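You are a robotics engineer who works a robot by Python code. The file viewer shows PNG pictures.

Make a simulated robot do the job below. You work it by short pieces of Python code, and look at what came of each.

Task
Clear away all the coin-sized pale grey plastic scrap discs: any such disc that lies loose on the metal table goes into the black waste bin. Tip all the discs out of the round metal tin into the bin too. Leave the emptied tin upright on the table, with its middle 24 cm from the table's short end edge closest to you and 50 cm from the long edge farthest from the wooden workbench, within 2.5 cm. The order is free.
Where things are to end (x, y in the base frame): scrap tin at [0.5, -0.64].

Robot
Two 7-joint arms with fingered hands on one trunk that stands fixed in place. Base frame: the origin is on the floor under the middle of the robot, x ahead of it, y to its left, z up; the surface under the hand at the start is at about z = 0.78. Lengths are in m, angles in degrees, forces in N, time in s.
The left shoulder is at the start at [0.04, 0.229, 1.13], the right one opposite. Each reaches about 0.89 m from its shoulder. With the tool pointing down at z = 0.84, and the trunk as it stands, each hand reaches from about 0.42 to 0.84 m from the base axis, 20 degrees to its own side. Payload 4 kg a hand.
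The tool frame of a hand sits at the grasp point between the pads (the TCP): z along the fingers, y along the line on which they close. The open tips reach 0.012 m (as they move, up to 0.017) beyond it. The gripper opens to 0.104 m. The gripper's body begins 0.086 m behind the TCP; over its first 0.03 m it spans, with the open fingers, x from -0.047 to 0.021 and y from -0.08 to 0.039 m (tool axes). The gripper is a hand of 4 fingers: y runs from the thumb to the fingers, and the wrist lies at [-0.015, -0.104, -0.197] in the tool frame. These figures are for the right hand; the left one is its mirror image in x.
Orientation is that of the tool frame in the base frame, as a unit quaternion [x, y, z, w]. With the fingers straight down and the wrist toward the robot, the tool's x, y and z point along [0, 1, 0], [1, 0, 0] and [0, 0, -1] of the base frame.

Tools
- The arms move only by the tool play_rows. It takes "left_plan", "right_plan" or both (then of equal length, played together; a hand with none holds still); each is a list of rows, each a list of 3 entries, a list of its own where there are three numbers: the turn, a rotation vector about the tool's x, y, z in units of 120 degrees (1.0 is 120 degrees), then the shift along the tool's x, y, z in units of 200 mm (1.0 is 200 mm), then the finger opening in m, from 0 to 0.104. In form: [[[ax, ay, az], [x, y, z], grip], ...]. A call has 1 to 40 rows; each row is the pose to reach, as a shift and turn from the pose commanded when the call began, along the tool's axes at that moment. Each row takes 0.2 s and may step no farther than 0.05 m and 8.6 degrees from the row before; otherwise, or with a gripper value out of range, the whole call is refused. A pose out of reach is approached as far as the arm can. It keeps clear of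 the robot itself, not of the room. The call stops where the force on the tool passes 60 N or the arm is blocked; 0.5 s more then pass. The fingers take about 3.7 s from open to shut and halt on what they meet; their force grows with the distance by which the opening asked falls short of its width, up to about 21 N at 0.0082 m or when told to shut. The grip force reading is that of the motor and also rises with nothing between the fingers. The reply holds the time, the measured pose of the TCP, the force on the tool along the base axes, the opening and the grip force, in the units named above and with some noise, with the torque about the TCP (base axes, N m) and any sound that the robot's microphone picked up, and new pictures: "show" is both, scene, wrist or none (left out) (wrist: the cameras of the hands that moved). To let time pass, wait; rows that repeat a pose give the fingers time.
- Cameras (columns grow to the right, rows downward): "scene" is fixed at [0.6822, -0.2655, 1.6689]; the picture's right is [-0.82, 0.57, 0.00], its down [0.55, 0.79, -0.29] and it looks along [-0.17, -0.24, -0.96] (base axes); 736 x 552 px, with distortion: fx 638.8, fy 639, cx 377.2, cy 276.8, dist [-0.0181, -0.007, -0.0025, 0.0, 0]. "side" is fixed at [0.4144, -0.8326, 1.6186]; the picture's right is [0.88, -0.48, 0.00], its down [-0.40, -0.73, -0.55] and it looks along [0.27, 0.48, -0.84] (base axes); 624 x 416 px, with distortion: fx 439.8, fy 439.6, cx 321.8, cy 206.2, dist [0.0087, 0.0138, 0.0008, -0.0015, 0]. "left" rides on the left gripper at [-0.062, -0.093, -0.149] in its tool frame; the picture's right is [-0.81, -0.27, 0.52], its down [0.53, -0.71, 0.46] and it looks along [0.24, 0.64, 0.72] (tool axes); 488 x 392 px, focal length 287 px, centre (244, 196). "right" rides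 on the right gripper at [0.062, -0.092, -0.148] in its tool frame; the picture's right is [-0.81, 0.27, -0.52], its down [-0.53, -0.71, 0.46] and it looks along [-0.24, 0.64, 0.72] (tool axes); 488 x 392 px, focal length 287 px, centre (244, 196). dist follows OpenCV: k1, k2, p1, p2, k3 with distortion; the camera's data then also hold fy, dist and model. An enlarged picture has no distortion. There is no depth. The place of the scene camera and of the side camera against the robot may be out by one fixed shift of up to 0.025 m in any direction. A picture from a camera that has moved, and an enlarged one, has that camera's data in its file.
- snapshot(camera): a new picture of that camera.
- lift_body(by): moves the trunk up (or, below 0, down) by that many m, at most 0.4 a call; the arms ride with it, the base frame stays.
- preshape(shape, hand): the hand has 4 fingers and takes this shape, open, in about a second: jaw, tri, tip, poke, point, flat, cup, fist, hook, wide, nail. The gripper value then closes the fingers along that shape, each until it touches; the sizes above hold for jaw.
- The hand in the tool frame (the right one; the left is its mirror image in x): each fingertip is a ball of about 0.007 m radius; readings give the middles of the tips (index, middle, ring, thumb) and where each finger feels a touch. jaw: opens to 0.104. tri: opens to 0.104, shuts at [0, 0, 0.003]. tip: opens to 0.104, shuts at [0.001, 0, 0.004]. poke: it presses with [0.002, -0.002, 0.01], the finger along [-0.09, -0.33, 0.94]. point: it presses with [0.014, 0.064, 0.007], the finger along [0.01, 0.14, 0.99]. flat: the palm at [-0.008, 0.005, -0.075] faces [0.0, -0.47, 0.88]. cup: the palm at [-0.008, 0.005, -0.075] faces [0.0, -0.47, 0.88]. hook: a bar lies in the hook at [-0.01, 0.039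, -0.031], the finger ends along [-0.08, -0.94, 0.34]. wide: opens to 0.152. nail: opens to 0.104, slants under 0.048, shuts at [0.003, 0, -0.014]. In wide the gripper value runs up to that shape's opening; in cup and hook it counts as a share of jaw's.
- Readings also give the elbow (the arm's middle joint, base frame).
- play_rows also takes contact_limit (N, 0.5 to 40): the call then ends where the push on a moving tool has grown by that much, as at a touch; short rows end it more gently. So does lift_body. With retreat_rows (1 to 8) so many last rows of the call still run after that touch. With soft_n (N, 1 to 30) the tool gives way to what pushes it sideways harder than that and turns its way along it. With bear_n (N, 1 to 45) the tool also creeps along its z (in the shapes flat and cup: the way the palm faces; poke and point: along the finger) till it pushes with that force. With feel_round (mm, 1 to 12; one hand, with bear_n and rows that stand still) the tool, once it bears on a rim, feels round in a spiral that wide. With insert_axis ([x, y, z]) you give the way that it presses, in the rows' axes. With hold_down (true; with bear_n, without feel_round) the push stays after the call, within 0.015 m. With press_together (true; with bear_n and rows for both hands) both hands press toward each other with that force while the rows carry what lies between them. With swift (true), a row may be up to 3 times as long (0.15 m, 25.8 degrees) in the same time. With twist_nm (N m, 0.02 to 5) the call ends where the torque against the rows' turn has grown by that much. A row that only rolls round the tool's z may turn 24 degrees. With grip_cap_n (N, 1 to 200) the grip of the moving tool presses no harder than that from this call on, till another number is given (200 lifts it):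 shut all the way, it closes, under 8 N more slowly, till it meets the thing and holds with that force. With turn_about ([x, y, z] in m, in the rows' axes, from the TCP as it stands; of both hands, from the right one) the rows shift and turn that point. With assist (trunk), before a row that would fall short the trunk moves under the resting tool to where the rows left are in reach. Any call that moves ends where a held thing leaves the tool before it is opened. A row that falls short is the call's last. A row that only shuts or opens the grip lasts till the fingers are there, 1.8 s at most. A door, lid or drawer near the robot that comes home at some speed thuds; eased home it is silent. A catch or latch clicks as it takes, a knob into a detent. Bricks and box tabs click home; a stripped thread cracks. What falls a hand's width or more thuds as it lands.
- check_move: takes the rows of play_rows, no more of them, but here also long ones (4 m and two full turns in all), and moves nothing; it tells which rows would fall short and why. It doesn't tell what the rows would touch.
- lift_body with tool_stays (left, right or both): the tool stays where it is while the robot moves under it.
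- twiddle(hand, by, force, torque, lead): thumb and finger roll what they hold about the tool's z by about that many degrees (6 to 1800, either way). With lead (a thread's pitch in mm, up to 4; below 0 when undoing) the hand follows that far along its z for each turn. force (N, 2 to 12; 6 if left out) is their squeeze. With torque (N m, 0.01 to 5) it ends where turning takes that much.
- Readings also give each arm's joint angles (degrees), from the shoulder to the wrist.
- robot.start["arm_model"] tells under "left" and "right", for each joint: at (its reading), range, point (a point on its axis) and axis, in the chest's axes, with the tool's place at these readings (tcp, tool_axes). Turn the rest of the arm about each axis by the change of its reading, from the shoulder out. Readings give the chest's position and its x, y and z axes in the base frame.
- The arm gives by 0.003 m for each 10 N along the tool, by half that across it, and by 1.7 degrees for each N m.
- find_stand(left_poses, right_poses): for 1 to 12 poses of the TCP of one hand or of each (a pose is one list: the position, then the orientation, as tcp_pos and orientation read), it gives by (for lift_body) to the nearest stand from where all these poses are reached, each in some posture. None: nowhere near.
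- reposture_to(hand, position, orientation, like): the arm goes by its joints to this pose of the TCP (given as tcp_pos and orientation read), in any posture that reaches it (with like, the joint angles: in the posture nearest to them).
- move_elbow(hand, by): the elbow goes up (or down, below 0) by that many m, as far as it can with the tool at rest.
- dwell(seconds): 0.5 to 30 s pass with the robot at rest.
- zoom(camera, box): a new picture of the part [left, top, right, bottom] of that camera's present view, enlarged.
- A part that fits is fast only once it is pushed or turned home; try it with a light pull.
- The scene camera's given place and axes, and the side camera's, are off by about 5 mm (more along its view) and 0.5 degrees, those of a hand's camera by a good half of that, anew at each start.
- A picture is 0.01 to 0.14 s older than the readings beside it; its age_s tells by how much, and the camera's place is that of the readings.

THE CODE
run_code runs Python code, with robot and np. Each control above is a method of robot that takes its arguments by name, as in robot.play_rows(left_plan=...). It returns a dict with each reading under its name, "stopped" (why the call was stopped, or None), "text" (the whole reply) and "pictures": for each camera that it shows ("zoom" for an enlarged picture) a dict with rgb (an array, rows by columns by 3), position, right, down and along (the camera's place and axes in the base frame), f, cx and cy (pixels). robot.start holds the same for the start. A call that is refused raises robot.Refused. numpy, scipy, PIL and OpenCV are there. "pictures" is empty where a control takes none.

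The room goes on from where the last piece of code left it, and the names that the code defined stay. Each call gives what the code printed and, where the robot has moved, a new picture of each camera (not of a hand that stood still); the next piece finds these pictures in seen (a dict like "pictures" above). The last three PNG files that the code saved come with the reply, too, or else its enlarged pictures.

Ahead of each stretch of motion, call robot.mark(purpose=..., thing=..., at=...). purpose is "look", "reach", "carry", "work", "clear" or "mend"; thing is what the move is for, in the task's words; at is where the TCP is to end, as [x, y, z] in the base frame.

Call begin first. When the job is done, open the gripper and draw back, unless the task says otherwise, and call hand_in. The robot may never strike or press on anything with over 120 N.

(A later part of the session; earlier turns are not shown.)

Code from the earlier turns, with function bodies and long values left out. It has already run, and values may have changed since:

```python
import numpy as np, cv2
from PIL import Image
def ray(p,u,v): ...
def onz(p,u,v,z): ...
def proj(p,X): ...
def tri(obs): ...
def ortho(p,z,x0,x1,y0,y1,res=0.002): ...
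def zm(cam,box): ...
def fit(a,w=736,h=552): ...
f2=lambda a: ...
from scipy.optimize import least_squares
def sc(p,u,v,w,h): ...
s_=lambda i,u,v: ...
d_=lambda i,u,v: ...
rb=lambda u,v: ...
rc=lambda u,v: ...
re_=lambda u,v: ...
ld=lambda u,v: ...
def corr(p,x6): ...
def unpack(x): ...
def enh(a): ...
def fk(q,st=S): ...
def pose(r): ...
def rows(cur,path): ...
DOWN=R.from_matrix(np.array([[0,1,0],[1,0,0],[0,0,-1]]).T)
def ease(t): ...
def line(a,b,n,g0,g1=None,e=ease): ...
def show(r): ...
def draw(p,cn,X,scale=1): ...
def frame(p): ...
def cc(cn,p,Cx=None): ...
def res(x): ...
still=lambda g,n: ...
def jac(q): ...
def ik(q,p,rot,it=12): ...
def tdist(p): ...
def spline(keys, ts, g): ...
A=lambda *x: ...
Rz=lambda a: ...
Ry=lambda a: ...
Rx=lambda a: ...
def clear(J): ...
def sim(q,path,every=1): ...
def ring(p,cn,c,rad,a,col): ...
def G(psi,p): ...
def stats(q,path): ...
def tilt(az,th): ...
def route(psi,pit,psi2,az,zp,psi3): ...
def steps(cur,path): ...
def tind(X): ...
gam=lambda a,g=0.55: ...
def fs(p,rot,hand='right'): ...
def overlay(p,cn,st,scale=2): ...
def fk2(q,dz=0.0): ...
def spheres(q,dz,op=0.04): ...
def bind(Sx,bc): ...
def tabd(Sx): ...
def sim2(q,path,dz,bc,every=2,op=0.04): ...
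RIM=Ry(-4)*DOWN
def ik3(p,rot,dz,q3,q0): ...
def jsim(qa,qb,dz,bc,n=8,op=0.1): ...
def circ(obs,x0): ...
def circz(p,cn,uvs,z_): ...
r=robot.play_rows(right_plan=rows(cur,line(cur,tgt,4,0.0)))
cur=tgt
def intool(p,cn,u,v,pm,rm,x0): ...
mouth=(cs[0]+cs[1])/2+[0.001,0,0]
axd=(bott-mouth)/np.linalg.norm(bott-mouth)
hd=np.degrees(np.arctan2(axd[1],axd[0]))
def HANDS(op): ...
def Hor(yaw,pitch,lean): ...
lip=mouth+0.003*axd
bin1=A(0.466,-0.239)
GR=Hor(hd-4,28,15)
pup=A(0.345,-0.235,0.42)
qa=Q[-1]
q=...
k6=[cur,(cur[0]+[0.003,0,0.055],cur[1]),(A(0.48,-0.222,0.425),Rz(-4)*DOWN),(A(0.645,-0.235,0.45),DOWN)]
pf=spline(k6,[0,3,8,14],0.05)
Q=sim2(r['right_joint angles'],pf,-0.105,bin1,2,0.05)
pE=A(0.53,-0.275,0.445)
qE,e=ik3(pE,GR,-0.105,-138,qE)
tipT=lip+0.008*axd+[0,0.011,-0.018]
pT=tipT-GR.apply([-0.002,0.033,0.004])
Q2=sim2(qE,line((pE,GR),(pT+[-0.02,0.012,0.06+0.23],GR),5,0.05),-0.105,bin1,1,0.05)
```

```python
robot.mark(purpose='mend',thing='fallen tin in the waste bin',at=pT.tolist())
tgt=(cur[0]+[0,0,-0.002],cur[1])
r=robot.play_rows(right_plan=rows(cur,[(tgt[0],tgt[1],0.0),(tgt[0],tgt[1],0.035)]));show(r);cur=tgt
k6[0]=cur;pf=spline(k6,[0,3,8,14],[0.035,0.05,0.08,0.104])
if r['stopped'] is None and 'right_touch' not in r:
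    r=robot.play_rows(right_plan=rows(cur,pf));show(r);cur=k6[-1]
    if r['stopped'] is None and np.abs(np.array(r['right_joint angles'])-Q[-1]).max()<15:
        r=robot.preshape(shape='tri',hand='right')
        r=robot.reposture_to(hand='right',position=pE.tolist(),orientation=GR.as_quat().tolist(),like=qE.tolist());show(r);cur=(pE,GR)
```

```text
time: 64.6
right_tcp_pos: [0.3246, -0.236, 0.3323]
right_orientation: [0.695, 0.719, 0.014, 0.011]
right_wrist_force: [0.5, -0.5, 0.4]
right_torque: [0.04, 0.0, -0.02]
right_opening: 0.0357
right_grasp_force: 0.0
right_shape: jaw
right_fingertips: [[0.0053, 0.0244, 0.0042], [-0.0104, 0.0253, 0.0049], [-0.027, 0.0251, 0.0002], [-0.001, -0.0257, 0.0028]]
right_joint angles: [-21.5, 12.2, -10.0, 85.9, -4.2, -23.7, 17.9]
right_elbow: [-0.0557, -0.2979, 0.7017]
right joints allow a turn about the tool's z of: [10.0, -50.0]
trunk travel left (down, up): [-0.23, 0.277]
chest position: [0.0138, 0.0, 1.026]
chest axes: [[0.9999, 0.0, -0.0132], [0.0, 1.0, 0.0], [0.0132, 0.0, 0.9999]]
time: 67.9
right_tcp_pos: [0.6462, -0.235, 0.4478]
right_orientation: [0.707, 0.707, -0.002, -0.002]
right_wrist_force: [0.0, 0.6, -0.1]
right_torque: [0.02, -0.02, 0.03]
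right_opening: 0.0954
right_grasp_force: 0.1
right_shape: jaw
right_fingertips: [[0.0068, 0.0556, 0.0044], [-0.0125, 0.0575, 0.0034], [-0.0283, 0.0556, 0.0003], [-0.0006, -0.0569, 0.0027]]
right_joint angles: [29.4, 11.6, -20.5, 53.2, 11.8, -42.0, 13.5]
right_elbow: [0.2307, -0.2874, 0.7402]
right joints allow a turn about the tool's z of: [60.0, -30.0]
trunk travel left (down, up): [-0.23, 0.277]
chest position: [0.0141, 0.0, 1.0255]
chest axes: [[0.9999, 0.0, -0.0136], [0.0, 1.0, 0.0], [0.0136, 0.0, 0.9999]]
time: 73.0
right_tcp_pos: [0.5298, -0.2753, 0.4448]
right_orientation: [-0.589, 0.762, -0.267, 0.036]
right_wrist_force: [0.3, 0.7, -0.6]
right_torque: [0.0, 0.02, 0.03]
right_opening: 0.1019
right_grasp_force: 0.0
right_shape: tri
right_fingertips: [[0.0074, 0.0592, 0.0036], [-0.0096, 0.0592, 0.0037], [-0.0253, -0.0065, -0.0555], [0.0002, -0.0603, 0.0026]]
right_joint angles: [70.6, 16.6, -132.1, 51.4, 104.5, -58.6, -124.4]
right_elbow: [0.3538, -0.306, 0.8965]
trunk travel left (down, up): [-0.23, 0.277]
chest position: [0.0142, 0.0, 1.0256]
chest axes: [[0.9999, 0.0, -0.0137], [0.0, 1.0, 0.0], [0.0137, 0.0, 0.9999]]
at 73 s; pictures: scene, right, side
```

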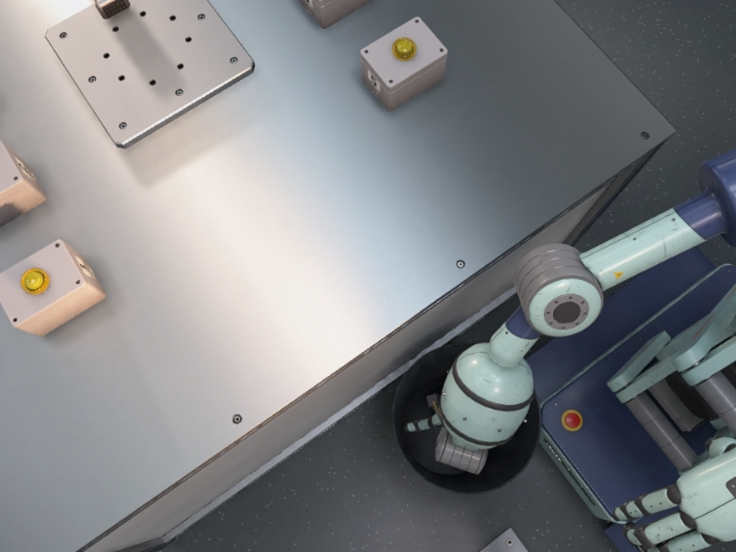

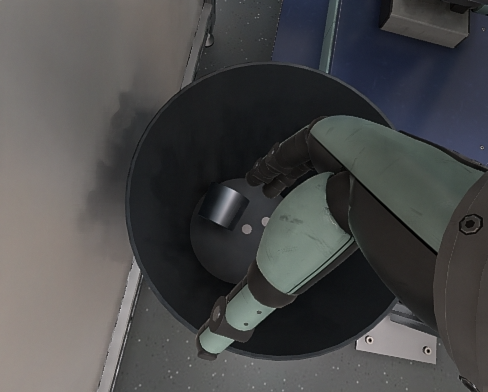

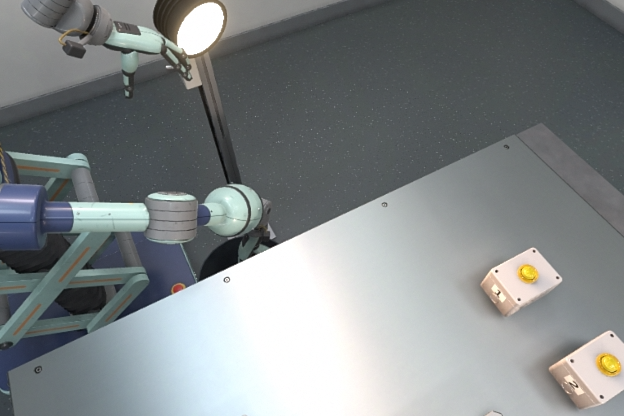

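```python
Hn=seen['right']
print('rim',circz(Hn,'right',[(125,200),(270,62),(280,360),(170,313),(165,105),(380,113),(370,328)],0.36))
ht=zm('right',[180,165,290,253]);Image.fromarray(fit(gam(ht['rgb']),976,784)).save('a.png')
def tinpts(mouth,axv):
    axv=axv/np.linalg.norm(axv);u=np.cross(axv,[0,0,1.0]) if abs(axv[2])<0.99 else A(1,0,0);u/=np.linalg.norm(u);v=np.cross(axv,u);th=np.linspace(0,2*np.pi,36)[:,None]
    c_=np.cos(th)*u+np.sin(th)*v
    return mouth+0.045*c_,mouth+0.069*axv+0.040*c_
def tindraw(p,cn,mouth,axv,g=0.55):
    a=np.ascontiguousarray(fit(gam(p['rgb'],g),p['rgb'].shape[1]*2,p['rgb'].shape[0]*2))
    for X_,col in zip(tinpts(mouth,axv),[(255,0,0),(0,255,0)]):
        for uv in proj(cc(cn,p),X_)*2+.5: cv2.circle(a,tuple(int(round(k)) for k in uv),2,col,-1)
    return a
Image.fromarray(tindraw(ht,'right',mouth,axd+[0,0,-0.072])).save('a.png')
pin=A(0.455,-0.26,0.385)
pg=line(cur,(pin,GR),9,0.098,0.045)
Q2=sim2(r['right_joint angles'],pg,-0.105,bin1,2,0.05)
for dz in [-0.15,-0.2,-0.25,-0.3,-0.335]:
    Sx,p_,_,J=spheres(Q2[-1],dz,0.05);bd=bind(Sx,bin1);print(dz,p_.round(3),bd.min().round(3),bd.argmin(),tabd(Sx).min().round(3))
print(robot.check_move(right_plan=rows(cur,pg))['text'])
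```

```text
rim [ 0.4718 -0.24    0.1474]
0 [ 0.528 -0.275  0.443] [  70.   16. -132.   51.  104.  -58. -125.] E [ 0.358 -0.304  0.887] W [ 0.55  -0.206  0.655] tab 0.075 bin 0.088(18) e 0.0001
2 [ 0.511 -0.271  0.43 ] [  70.   17. -133.   53.  103.  -56. -122.] E [ 0.355 -0.306  0.883] W [ 0.534 -0.202  0.642] tab 0.076 bin 0.086(18) e 0.0001
4 [ 0.486 -0.266  0.41 ] [  68.   17. -135.   56.  101.  -53. -118.] E [ 0.351 -0.306  0.874] W [ 0.508 -0.197  0.622] tab 0.070 bin 0.091(18) e 0.0001
6 [ 0.464 -0.262  0.392] [  66.   16. -136.   58.   99.  -51. -114.] E [ 0.347 -0.305  0.865] W [ 0.486 -0.193  0.604] tab 0.065 bin 0.082(20) e 0.0001
8 [ 0.455 -0.26   0.385] [  66.   16. -137.   58.   98.  -50. -113.] E [ 0.345 -0.305  0.861] W [ 0.477 -0.191  0.597] tab 0.063 bin 0.072(20) e 0.0001
-0.15 [ 0.455 -0.26   0.34 ] 0.064 20 0.04
-0.2 [ 0.455 -0.26   0.29 ] 0.06 20 0.033
-0.25 [ 0.455 -0.26   0.24 ] 0.056 20 0.033
-0.3 [ 0.455 -0.26   0.19 ] 0.052 20 0.033
-0.335 [ 0.455 -0.26   0.155] 0.049 5 0.033
every row is in reach
right fingertips at the last pose, as now bent (base frame): [[0.402, -0.259, 0.358], [0.407, -0.244, 0.352], [0.448, -0.218, 0.429], [0.508, -0.27, 0.41]]
at 73 s; pictures: scene, side, a.png
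```

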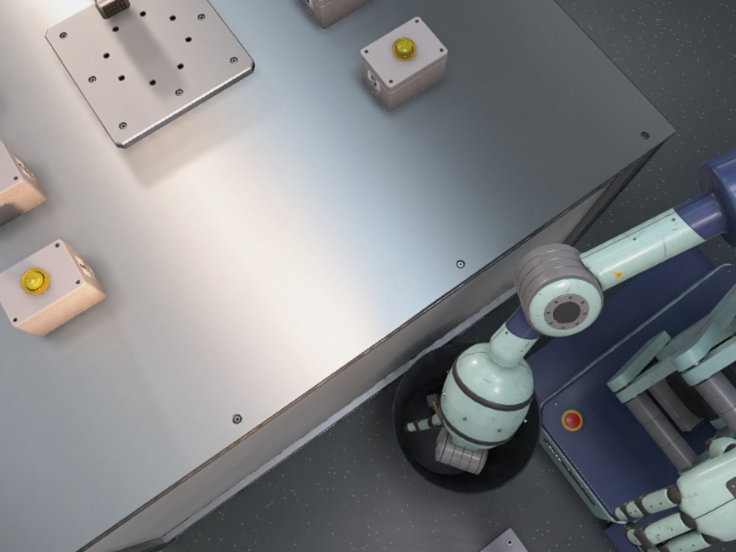

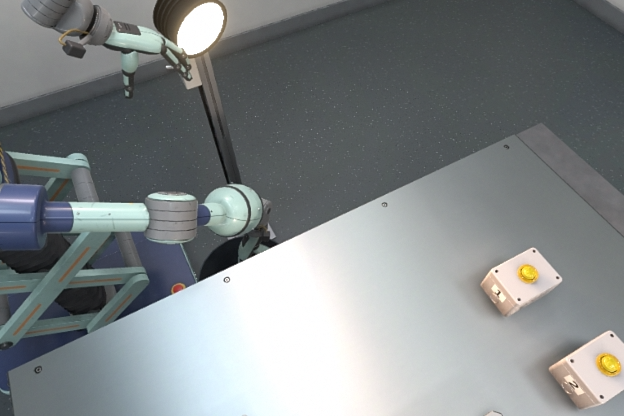

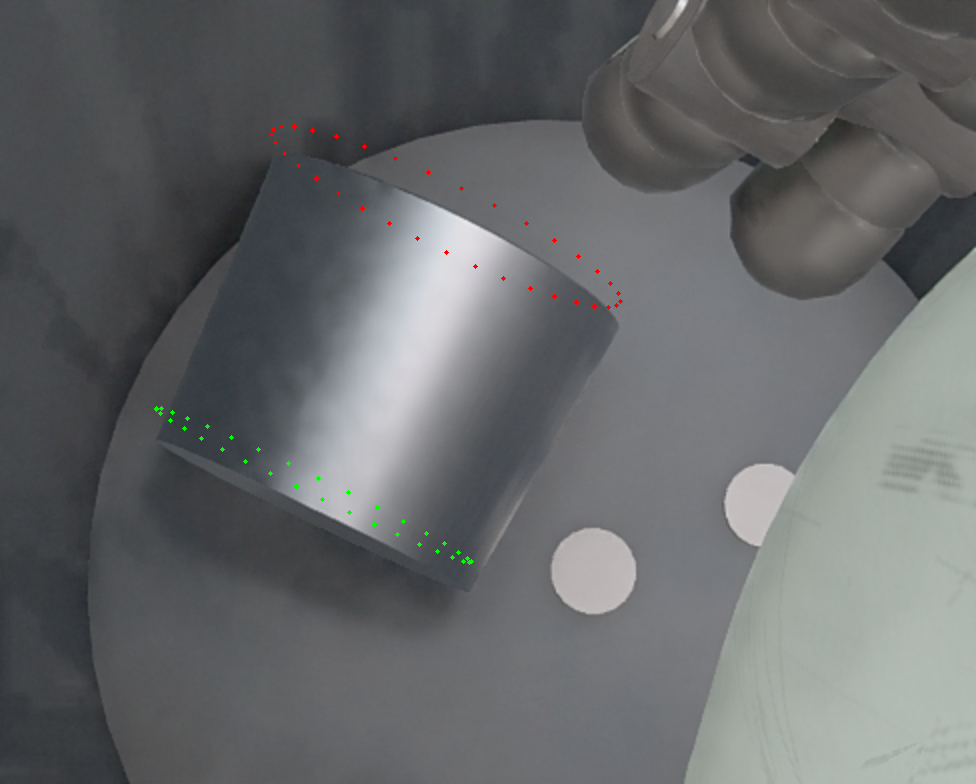

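```python
bin1=A(0.471,-0.240)
pin=A(0.452,-0.262,0.385)
pg=line(cur,(pin,GR),9,0.098,0.045)
r=robot.play_rows(right_plan=rows(cur,pg));show(r);cur=(pin,GR)
if r['stopped'] is None and r['right_elbow'][1]>-0.318:
    r=robot.lift_body(by=-0.228);show(r)
    cur=(pose(r)[0],GR)
    ht=zm('right',[110,120,370,330])
    Image.fromarray(tindraw(ht,'right',mouth+[0.006,0,0],axd+[0,0,-0.072])).save('a.png')
```

```text
time: 75.9
right_tcp_pos: [0.4528, -0.2621, 0.3852]
right_orientation: [-0.589, 0.762, -0.267, 0.036]
right_wrist_force: [-0.7, 0.2, -0.9]
right_torque: [-0.01, 0.02, 0.01]
right_opening: 0.0428
right_grasp_force: 0.1
right_shape: tri
right_fingertips: [[0.0093, 0.0297, 0.0035], [-0.0092, 0.0299, 0.0044], [-0.0253, -0.0065, -0.0555], [-0.0003, -0.0303, 0.0032]]
right_joint angles: [61.1, 20.9, -124.2, 60.2, 86.7, -56.1, -111.5]
right_elbow: [0.3194, -0.3264, 0.8489]
right joints allow a turn about the tool's z of: [150.0, -110.0]
trunk travel left (down, up): [-0.23, 0.277]
chest position: [0.015, 0.0, 1.0246]
chest axes: [[0.9999, 0.0, -0.0136], [0.0, 1.0, 0.0], [0.0136, 0.0, 0.9999]]
at 76 s; pictures: scene, right, side
```

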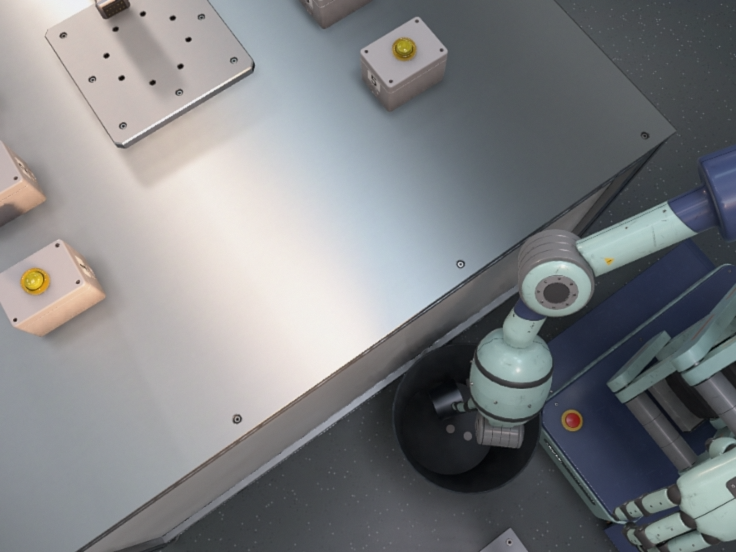

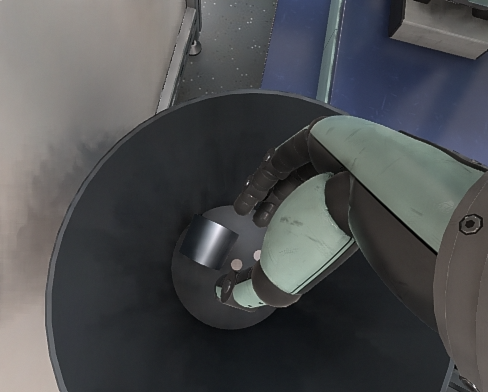

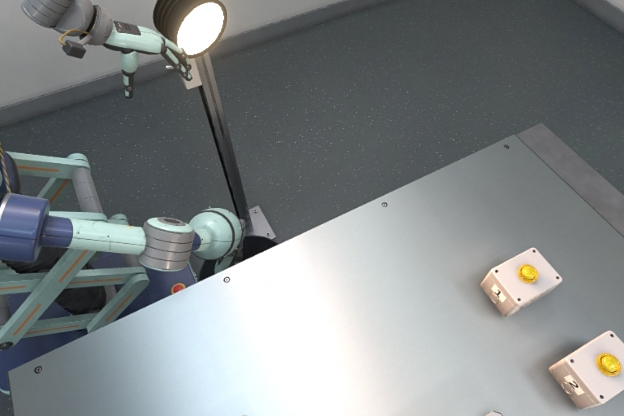

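```python
mouth1=mouth+[0.006,0,0];lip=mouth1+0.003*axd;lip[2]=0.096
q=np.array(r['right_joint angles'])
for yaw,pitch,lean in [(hd-4,28,15),(hd-4,25,15),(hd-10,28,18),(hd-4,28,20),(hd-10,32,22)]:
    rot=Hor(yaw,pitch,lean);print('ori',round(yaw),pitch,lean)
    for nm,off in [('pre',-0.012*axd+[0,0.011,-0.012]),('in',0.012*axd+[0,0.011,-0.02]),('up',0.03*axd+[0,0.011,0.005])]:
        p=lip+off-rot.apply([0,0.03,0.004]);o=[]
        for q3 in (-90,-105,-120):
            qq,e=ik3(p,rot,-0.334,q3,q);Sx,_,_,J=spheres(qq,-0.334,0.045);bd=bind(Sx,bin1)
            o.append('j4 %d arm %.3f hand %.3f(%d) tab %.3f'%(qq[3],bd[:8].min(),bd[8:].min(),bd[8:].argmin()+8,tabd(Sx).min()))
        print('  ',nm,p.round(3),' | '.join(o))
for pin2 in [A(0.475,-0.255,0.37),A(0.47,-0.25,0.365)]:
    for q3 in (-110,-120):
        qq,e=ik3(pin2,GR,-0.105,q3,q);Sx,p_,_,J=spheres(qq,-0.333,0.045);bd=bind(Sx,bin1);print(qq.round(),J[3].round(3),bd.min().round(3),bd.argmin(),tabd(Sx).min().round(3))
```

```text
ori -18 28 15
   pre [ 0.424 -0.275  0.101] j4 49 arm -0.014 hand 0.008(20) tab 0.011 | j4 49 arm -0.000 hand 0.008(20) tab 0.014 | j4 49 arm 0.012 hand 0.008(20) tab 0.024
   in [ 0.447 -0.281  0.093] j4 36 arm -0.002 hand 0.028(20) tab 0.044 | j4 36 arm 0.009 hand 0.028(20) tab 0.046 | j4 36 arm 0.020 hand 0.028(20) tab 0.053
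   up [ 0.464 -0.285  0.118] j4 41 arm 0.018 hand 0.044(20) tab 0.028 | j4 41 arm 0.030 hand 0.044(20) tab 0.030 | j4 41 arm 0.043 hand 0.044(20) tab 0.038
ori -18 25 15
   pre [ 0.424 -0.275  0.1  ] j4 44 arm -0.008 hand 0.010(20) tab 0.022 | j4 44 arm 0.006 hand 0.010(20) tab 0.025 | j4 44 arm 0.018 hand 0.010(20) tab 0.034
   in [ 0.448 -0.281  0.092] j4 28 arm 0.006 hand 0.030(20) tab 0.064 | j4 28 arm 0.015 hand 0.030(20) tab 0.066 | j4 28 arm 0.024 hand 0.030(20) tab 0.071
   up [ 0.465 -0.286  0.117] j4 34 arm 0.025 hand 0.045(20) tab 0.044 | j4 34 arm 0.036 hand 0.045(20) tab 0.046 | j4 34 arm 0.047 hand 0.045(20) tab 0.053
ori -24 28 18
   pre [ 0.424 -0.277  0.101] j4 43 arm -0.008 hand 0.011(20) tab 0.031 | j4 43 arm 0.006 hand 0.011(20) tab 0.034 | j4 43 arm 0.017 hand 0.011(20) tab 0.042
   in [ 0.447 -0.282  0.093] j4 25 arm 0.006 hand 0.031(20) tab 0.077 | j4 25 arm 0.014 hand 0.031(20) tab 0.078 | j4 25 arm 0.021 hand 0.031(20) tab 0.082
   up [ 0.464 -0.287  0.118] j4 33 arm 0.026 hand 0.047(20) tab 0.054 | j4 33 arm 0.037 hand 0.047(20) tab 0.056 | j4 33 arm 0.047 hand 0.047(20) tab 0.062
ori -18 28 20
   pre [ 0.424 -0.273  0.101] j4 43 arm -0.011 hand 0.010(20) tab 0.037 | j4 43 arm 0.002 hand 0.010(20) tab 0.040 | j4 43 arm 0.013 hand 0.010(20) tab 0.049
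   in [ 0.447 -0.279  0.093] j4 26 arm 0.001 hand 0.030(20) tab 0.082 | j4 26 arm 0.009 hand 0.030(20) tab 0.083 | j4 26 arm 0.016 hand 0.030(20) tab 0.088
   up [ 0.465 -0.284  0.118] j4 33 arm 0.023 hand 0.046(20) tab 0.059 | j4 33 arm 0.034 hand 0.046(20) tab 0.061 | j4 33 arm 0.044 hand 0.046(20) tab 0.067
ori -24 32 22
   pre [ 0.423 -0.274  0.102] j4 43 arm -0.015 hand 0.010(20) tab 0.042 | j4 43 arm -0.001 hand 0.010(20) tab 0.045 | j4 43 arm 0.009 hand 0.010(20) tab 0.054
   in [ 0.446 -0.28   0.094] j4 26 arm -0.003 hand 0.030(20) tab 0.086 | j4 26 arm 0.005 hand 0.030(20) tab 0.088 | j4 26 arm 0.012 hand 0.030(20) tab 0.093
   up [ 0.464 -0.285  0.119] j4 33 arm 0.020 hand 0.047(20) tab 0.063 | j4 33 arm 0.030 hand 0.047(20) tab 0.065 | j4 33 arm 0.039 hand 0.047(20) tab 0.071
[  54.   17. -110.   46.   80.  -62. -121.] [ 0.312 -0.302  0.583] 0.039 5 0.036
[  57.   15. -120.   46.   89.  -58. -120.] [ 0.323 -0.295  0.595] 0.04 5 0.043
[  53.   16. -110.   46.   80.  -61. -120.] [ 0.31  -0.299  0.58 ] 0.035 5 0.039
[  56.   15. -120.   46.   89.  -57. -120.] [ 0.321 -0.292  0.591] 0.035 5 0.046
at 76 s; pictures: none, as the robot has not moved
```

```python
pin=A(0.475,-0.257,0.372)
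r=robot.play_rows(right_plan=rows(cur,line(cur,(pin,GR),2,0.045)));show(r);cur=(pin,GR)
if r['stopped'] is None and r['right_elbow'][1]>-0.315:
    r=robot.lift_body(by=-0.228);show(r)
    cur=(pose(r)[0],GR)
    ht=zm('right',[110,90,370,300])
    Image.fromarray(tindraw(ht,'right',mouth1,axd+[0,0,-0.072])).save('a.png')
```

```text
time: 77.4
right_tcp_pos: [0.4772, -0.257, 0.3713]
right_orientation: [-0.589, 0.762, -0.267, 0.036]
right_wrist_force: [-0.6, 0.0, 0.8]
right_torque: [-0.03, 0.01, 0.0]
right_opening: 0.0431
right_grasp_force: 0.0
right_shape: tri
right_fingertips: [[0.0093, 0.0297, 0.0035], [-0.0092, 0.0299, 0.0044], [-0.0253, -0.0065, -0.0555], [-0.0003, -0.0303, 0.0032]]
right_joint angles: [57.7, 16.0, -121.2, 47.7, 89.9, -57.3, -119.4]
right_elbow: [0.3192, -0.2976, 0.8316]
right joints allow a turn about the tool's z of: [150.0, -80.0]
trunk travel left (down, up): [-0.23, 0.277]
chest position: [0.015, 0.0, 1.0246]
chest axes: [[0.9999, 0.0, -0.0136], [0.0, 1.0, 0.0], [0.0136, 0.0, 0.9999]]
time: 80.7
right_tcp_pos: [0.4748, -0.2561, 0.1435]
right_orientation: [-0.588, 0.763, -0.268, 0.035]
right_wrist_force: [0.5, -0.3, -0.4]
right_torque: [-0.02, 0.02, -0.02]
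right_opening: 0.0431
right_grasp_force: 0.0
right_shape: tri
right_fingertips: [[0.0093, 0.0297, 0.0035], [-0.0092, 0.0299, 0.0044], [-0.0253, -0.0065, -0.0555], [-0.0003, -0.0303, 0.0032]]
right_joint angles: [57.6, 15.2, -121.8, 46.1, 91.1, -57.2, -120.5]
right_elbow: [0.3173, -0.2932, 0.6028]
trunk travel left (down, up): [-0.002, 0.505]
chest position: [0.0114, 0.0009, 0.7984]
chest axes: [[0.9999, 0.0, -0.0136], [0.0, 1.0, 0.0], [0.0136, 0.0, 0.9999]]
at 81 s; pictures: scene, right, left, side, a.png
```

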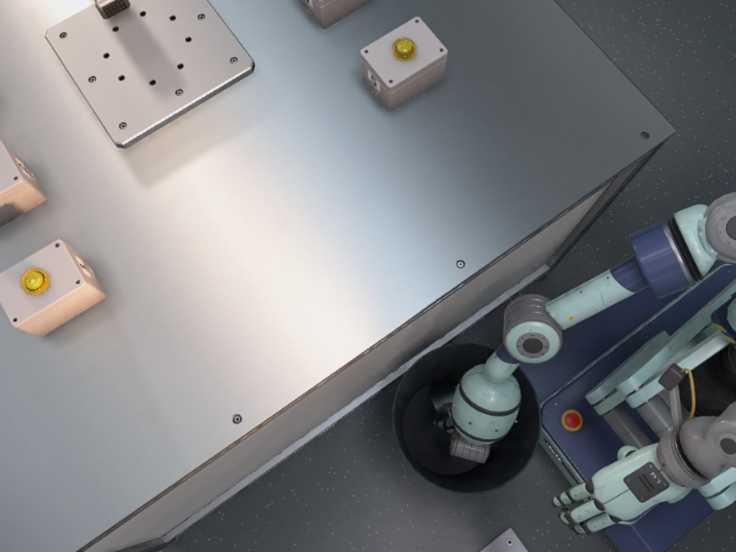

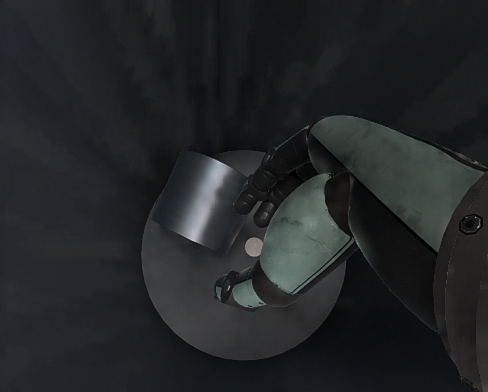

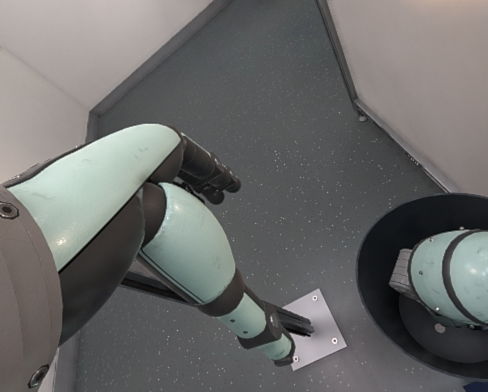

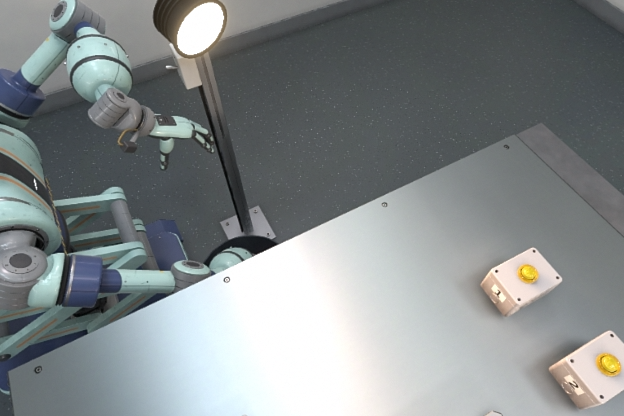

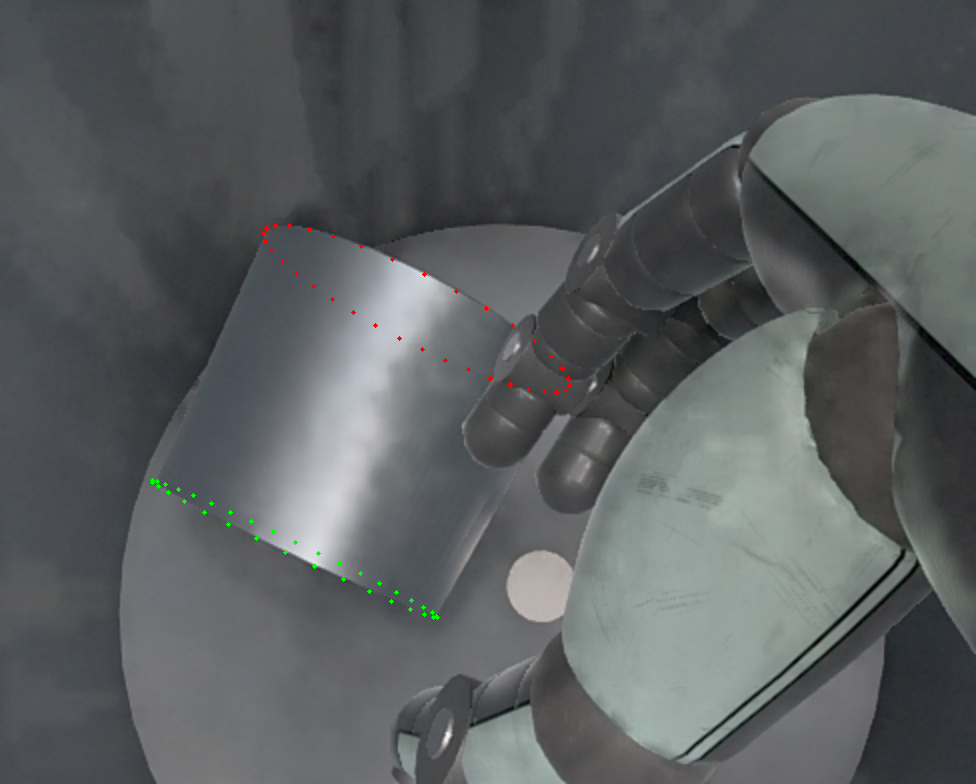

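```python
def tinfit(p,obs_m,obs_b,x0,fixz=None):
    q_=cc('right',p)
    def f(x):
        axv=A(np.cos(x[3])*np.cos(x[4]),np.sin(x[3])*np.cos(x[4]),np.sin(x[4]));o=[]
        u=np.cross(axv,[0,0,1.0]);u/=np.linalg.norm(u);v=np.cross(axv,u);th=np.linspace(0,2*np.pi,1500)[:,None];c_=np.cos(th)*u+np.sin(th)*v
        for X_,ob in [(x[:3]+0.045*c_,obs_m),(x[:3]+0.069*axv+0.04*c_,obs_b)]:
            uv=proj(q_,X_)*2+.5
            o+=[np.linalg.norm(uv-k,axis=1).min() for k in ob]
        return np.r_[o,(x-x0)/np.array([.02,.02,fixz or .02,.3,.02 if fixz else .3])]
    s=least_squares(f,x0,diff_step=1e-3,x_scale=[.002,.002,.002,.03,.03]);return s.x,np.abs(s.fun).max()
xf,er=tinfit(ht,[(268,232),(320,232),(420,269),(505,319)],[(155,478),(300,557),(436,619)],np.r_[mouth1[:2],0.05,np.radians(hd),-0.072],0.002);print(xf,np.degrees(xf[3:]),er)
mo=xf[:3];hd=np.degrees(xf[3])
e_=A(np.cos(xf[3])*np.cos(.072),np.sin(xf[3])*np.cos(.072),-np.sin(.072));lf=A(-np.sin(xf[3]),np.cos(xf[3]),0);upv=np.cross(e_,lf)
ln=np.radians(12);n_=np.cos(ln)*upv+np.sin(ln)*lf
def tcp_for(tip,rot,op): return tip-rot.apply([0,0.008+op/2,0.004])
Ga=Hor(hd-3,23,15);Gb=Hor(hd-2,27,15)
k7=[cur,(tcp_for(mo-0.011*e_+0.06*n_,Ga,.043),Ga),(tcp_for(mo-0.012*e_+0.034*n_,Ga,.043),Ga),(tcp_for(mo-0.002*e_+0.027*n_,Hor(hd-3,25,15),.043),Hor(hd-3,25,15)),(tcp_for(mo+0.011*e_+0.0245*n_,Gb,.043),Gb)]
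ph=spline(k7,[0,5,8,10,12],0.045)
Q3=sim2(r['right_joint angles'],ph,-0.332,bin1,1,0.045)
print(robot.check_move(right_plan=rows(cur,ph))['text'])
```

```text
[ 0.4074 -0.2836  0.0512 -0.2584 -0.0694] [-14.8052  -3.9761] 1.5465179744417925
0 [ 0.47  -0.258  0.142] [  58.   16. -122.   47.   91.  -57. -120.] E [ 0.324 -0.297  0.598] W [ 0.495 -0.189  0.354] tab 0.041 bin 0.043(5) e 0.0001
1 [ 0.46  -0.261  0.14 ] [  57.   17. -122.   48.   91.  -57. -120.] E [ 0.322 -0.303  0.598] W [ 0.489 -0.195  0.351] tab 0.035 bin 0.048(5) e 0.0001
2 [ 0.447 -0.266  0.135] [  57.   18. -122.   50.   92.  -57. -121.] E [ 0.319 -0.31   0.596] W [ 0.481 -0.201  0.347] tab 0.028 bin 0.037(20) e 0.0001
3 [ 0.436 -0.271  0.131] [  56.   19. -122.   50.   92.  -57. -121.] E [ 0.316 -0.315  0.594] W [ 0.474 -0.207  0.342] tab 0.023 bin 0.025(20) e 0.0001
4 [ 0.43  -0.274  0.125] [  55.   19. -122.   50.   92.  -57. -122.] E [ 0.313 -0.316  0.591] W [ 0.47  -0.211  0.336] tab 0.022 bin 0.018(20) e 0.0001
5 [ 0.428 -0.276  0.117] [  54.   18. -122.   47.   93.  -56. -123.] E [ 0.309 -0.311  0.584] W [ 0.468 -0.213  0.328] tab 0.027 bin 0.015(20) e 0.0001
6 [ 0.426 -0.277  0.107] [  52.   17. -121.   44.   93.  -56. -125.] E [ 0.304 -0.303  0.576] W [ 0.466 -0.214  0.318] tab 0.035 bin 0.012(20) e 0.0001
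7 [ 0.426 -0.278  0.1  ] [  51.   16. -121.   40.   94.  -55. -127.] E [ 0.3   -0.296  0.569] W [ 0.466 -0.216  0.311] tab 0.042 bin 0.011(20) e 0.0001
8 [ 0.429 -0.28   0.096] [  50.   15. -120.   38.   94.  -55. -128.] E [ 0.298 -0.292  0.565] W [ 0.466 -0.216  0.307] tab 0.046 bin 0.013(20) e 0.0002
9 [ 0.434 -0.282  0.093] [  50.   14. -121.   37.   94.  -54. -128.] E [ 0.297 -0.287  0.562] W [ 0.467 -0.216  0.305] tab 0.051 bin 0.016(20) e 0.0001
10 [ 0.441 -0.284  0.092] [  49.   13. -121.   35.   93.  -53. -129.] E [ 0.296 -0.283  0.56 ] W [ 0.469 -0.217  0.303] tab 0.055 bin 0.019(3) e 0.0001
11 [ 0.446 -0.285  0.091] [  49.   13. -121.   33.   93.  -53. -130.] E [ 0.295 -0.279  0.559] W [ 0.47  -0.217  0.302] tab 0.059 bin 0.019(3) e 0.0002
every row is in reach
right fingertips at the last pose, as now bent (base frame): [[0.42, -0.291, 0.077], [0.424, -0.275, 0.072], [0.439, -0.244, 0.135], [0.474, -0.291, 0.101]]
at 81 s; pictures: scene, side
```

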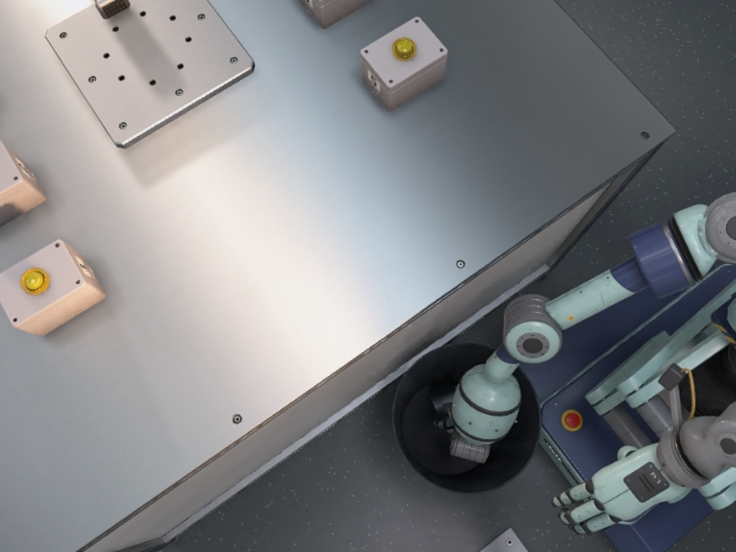

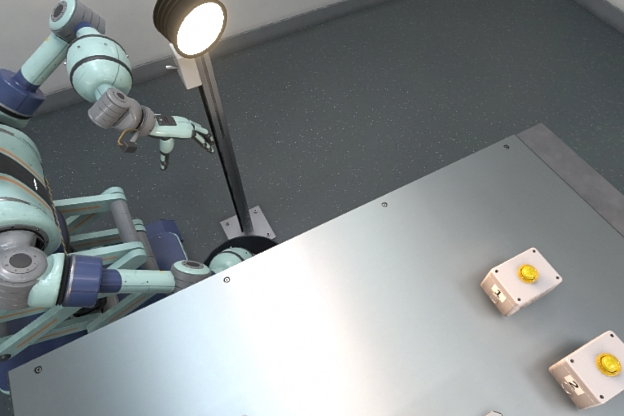

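```python
robot.mark(purpose='mend',thing='fallen tin in the waste bin',at=k7[-1][0].tolist())
r=robot.play_rows(right_plan=rows(cur,ph),contact_limit=6);show(r);cur=k7[-1]
ht=zm('right',[160,130,340,330])
Image.fromarray(tindraw(ht,'right',mo,e_)).save('a.png')
pm,rm=pose(r);T=pm+rm.apply(np.array(r['right_fingertips']))-mo;print(np.c_[T@e_,T@n_,T@np.cross(e_,n_)])
```

```text
time: 85.2
right_tcp_pos: [0.4477, -0.2866, 0.0915]
right_orientation: [-0.598, 0.757, -0.26, 0.034]
right_wrist_force: [-0.2, -0.3, -0.3]
right_torque: [0.01, -0.01, 0.04]
right_opening: 0.043
right_grasp_force: 0.0
right_shape: tri
right_fingertips: [[0.0093, 0.0297, 0.0035], [-0.0092, 0.0299, 0.0044], [-0.0253, -0.0065, -0.0555], [-0.0003, -0.0303, 0.0032]]
right_joint angles: [48.8, 13.2, -118.4, 33.4, 91.2, -53.6, -130.5]
right_elbow: [0.2852, -0.2793, 0.5622]
right joints allow a turn about the tool's z of: [70.0, -10.0]
trunk travel left (down, up): [-0.002, 0.505]
chest position: [0.0113, 0.0008, 0.7984]
chest axes: [[0.9999, 0.0, -0.0136], [0.0, 1.0, 0.0001], [0.0136, -0.0001, 0.9999]]
[[ 0.0123  0.0261  0.0106]
 [ 0.0136  0.0243 -0.0078]
 [ 0.0159  0.0935 -0.0273]
 [ 0.0645  0.0561  0.0024]]
at 85 s; pictures: scene, right, side, a.png
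```

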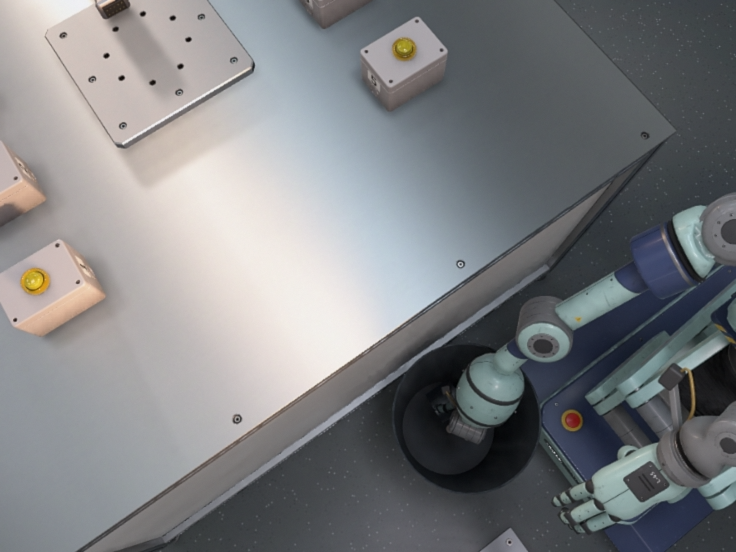

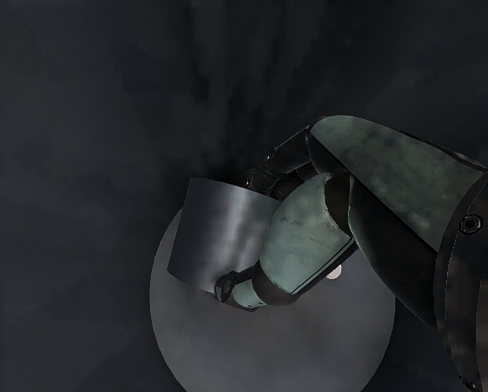

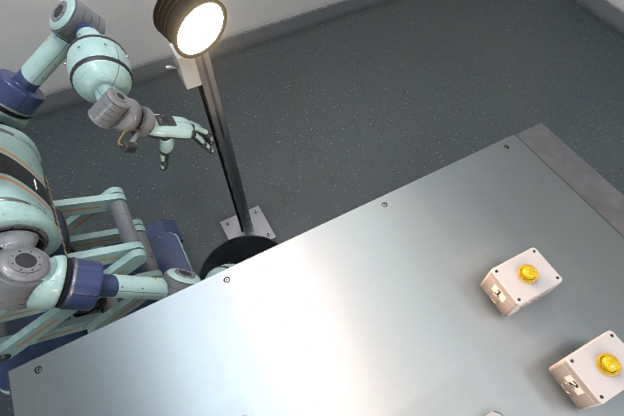

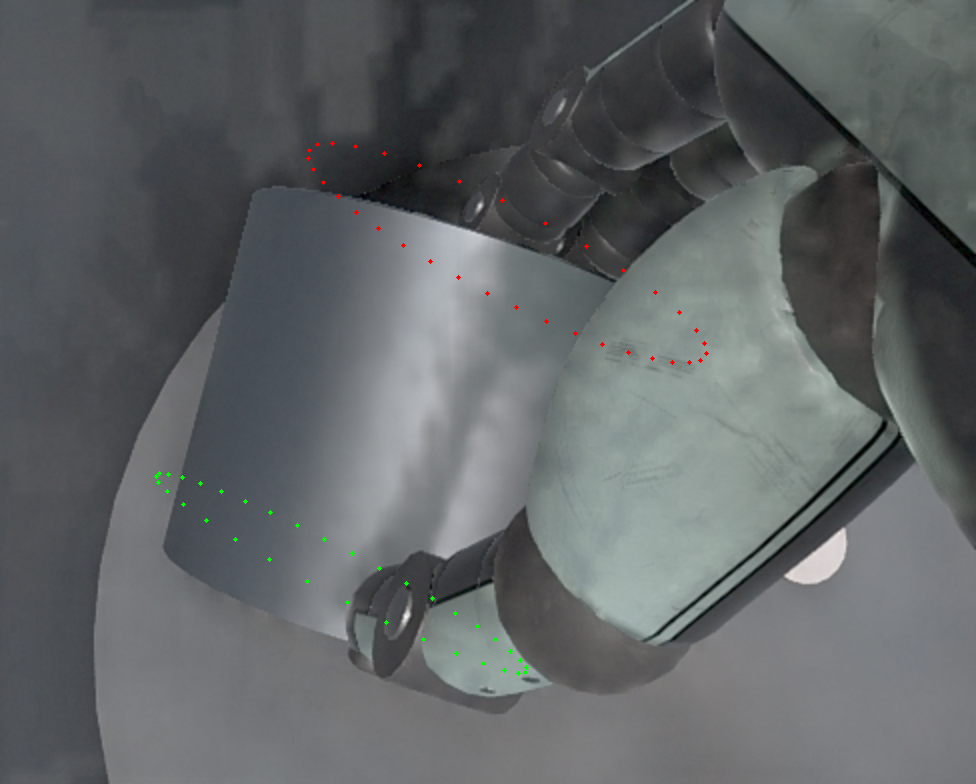

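```python
xf2,er=tinfit(ht,[(251,195),(268,186),(320,189),(400,208),(500,241),(610,281)],[(163,545),(185,572),(260,610),(345,640)],xf+[0.01,-0.008,0,0.15,0],0.001);print(xf2,np.degrees(xf2[3:]),er)
def tframe(x,lnd=12):
    e=A(np.cos(x[3])*np.cos(x[4]),np.sin(x[3])*np.cos(x[4]),np.sin(x[4]));lf=A(-np.sin(x[3]),np.cos(x[3]),0);up=np.cross(e,lf);l=np.radians(lnd)
    return x[:3],e,np.cos(l)*up+np.sin(l)*lf
mo2,e2,n2=tframe(xf2)
def intin(Xw): T=np.atleast_2d(Xw)-mo2;return np.c_[T@e2,T@n2,T@np.cross(e2,n2)]
print(intin(pm+rm.apply(np.array(r['right_fingertips']))))
for n,u,v,x0 in [('DIP',481,203,0.017),('PIP',557,104,0.0195),('thIP',396,610,0.008)]:
    k=intool(ht,'right',u/2,v/2,pm,rm,x0);print(n,k,intin(pm+rm.apply(k-[0.008,0,0])))
a=tindraw(ht,'right',mo2,e2)
for x in pm+rm.apply(np.array(r['right_fingertips'])):
    q_=cc('right',ht);uv=proj(q_,x)[0]*2;cv2.circle(a,tuple(int(k) for k in uv),int(0.014*q_['f']/((x-q_['position'])@q_['along'])),(255,255,0),1)
Image.fromarray(a).save('a.png')
sb=zm('scene',[405,370,505,445]);Image.fromarray(tindraw(sb,'scene',mo2,e2)).save('b.png')
print(circz(seen['right'],'right',[(149,300),(178,385),(396,310),(175,218)],0.006))
```

```text
[ 0.4122 -0.2913  0.0493 -0.0976 -0.0514] [-5.591  -2.9472] 3.9496638922812664
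[[ 0.0063  0.0285  0.006 ]
 [ 0.0103  0.0267 -0.012 ]
 [ 0.0191  0.0958 -0.0299]
 [ 0.0606  0.0557  0.0062]]
DIP [ 0.017   0.0331 -0.0119] [[-0.0034  0.0406  0.0031]]
PIP [ 0.0195  0.0362 -0.0363] [[-0.0173  0.0609  0.0018]]
thIP [ 0.008  -0.0385 -0.0136] [[0.0603 0.0743 0.0056]]
[ 0.4743 -0.2387  0.1144]
at 85 s; pictures: a.png, b.png
```

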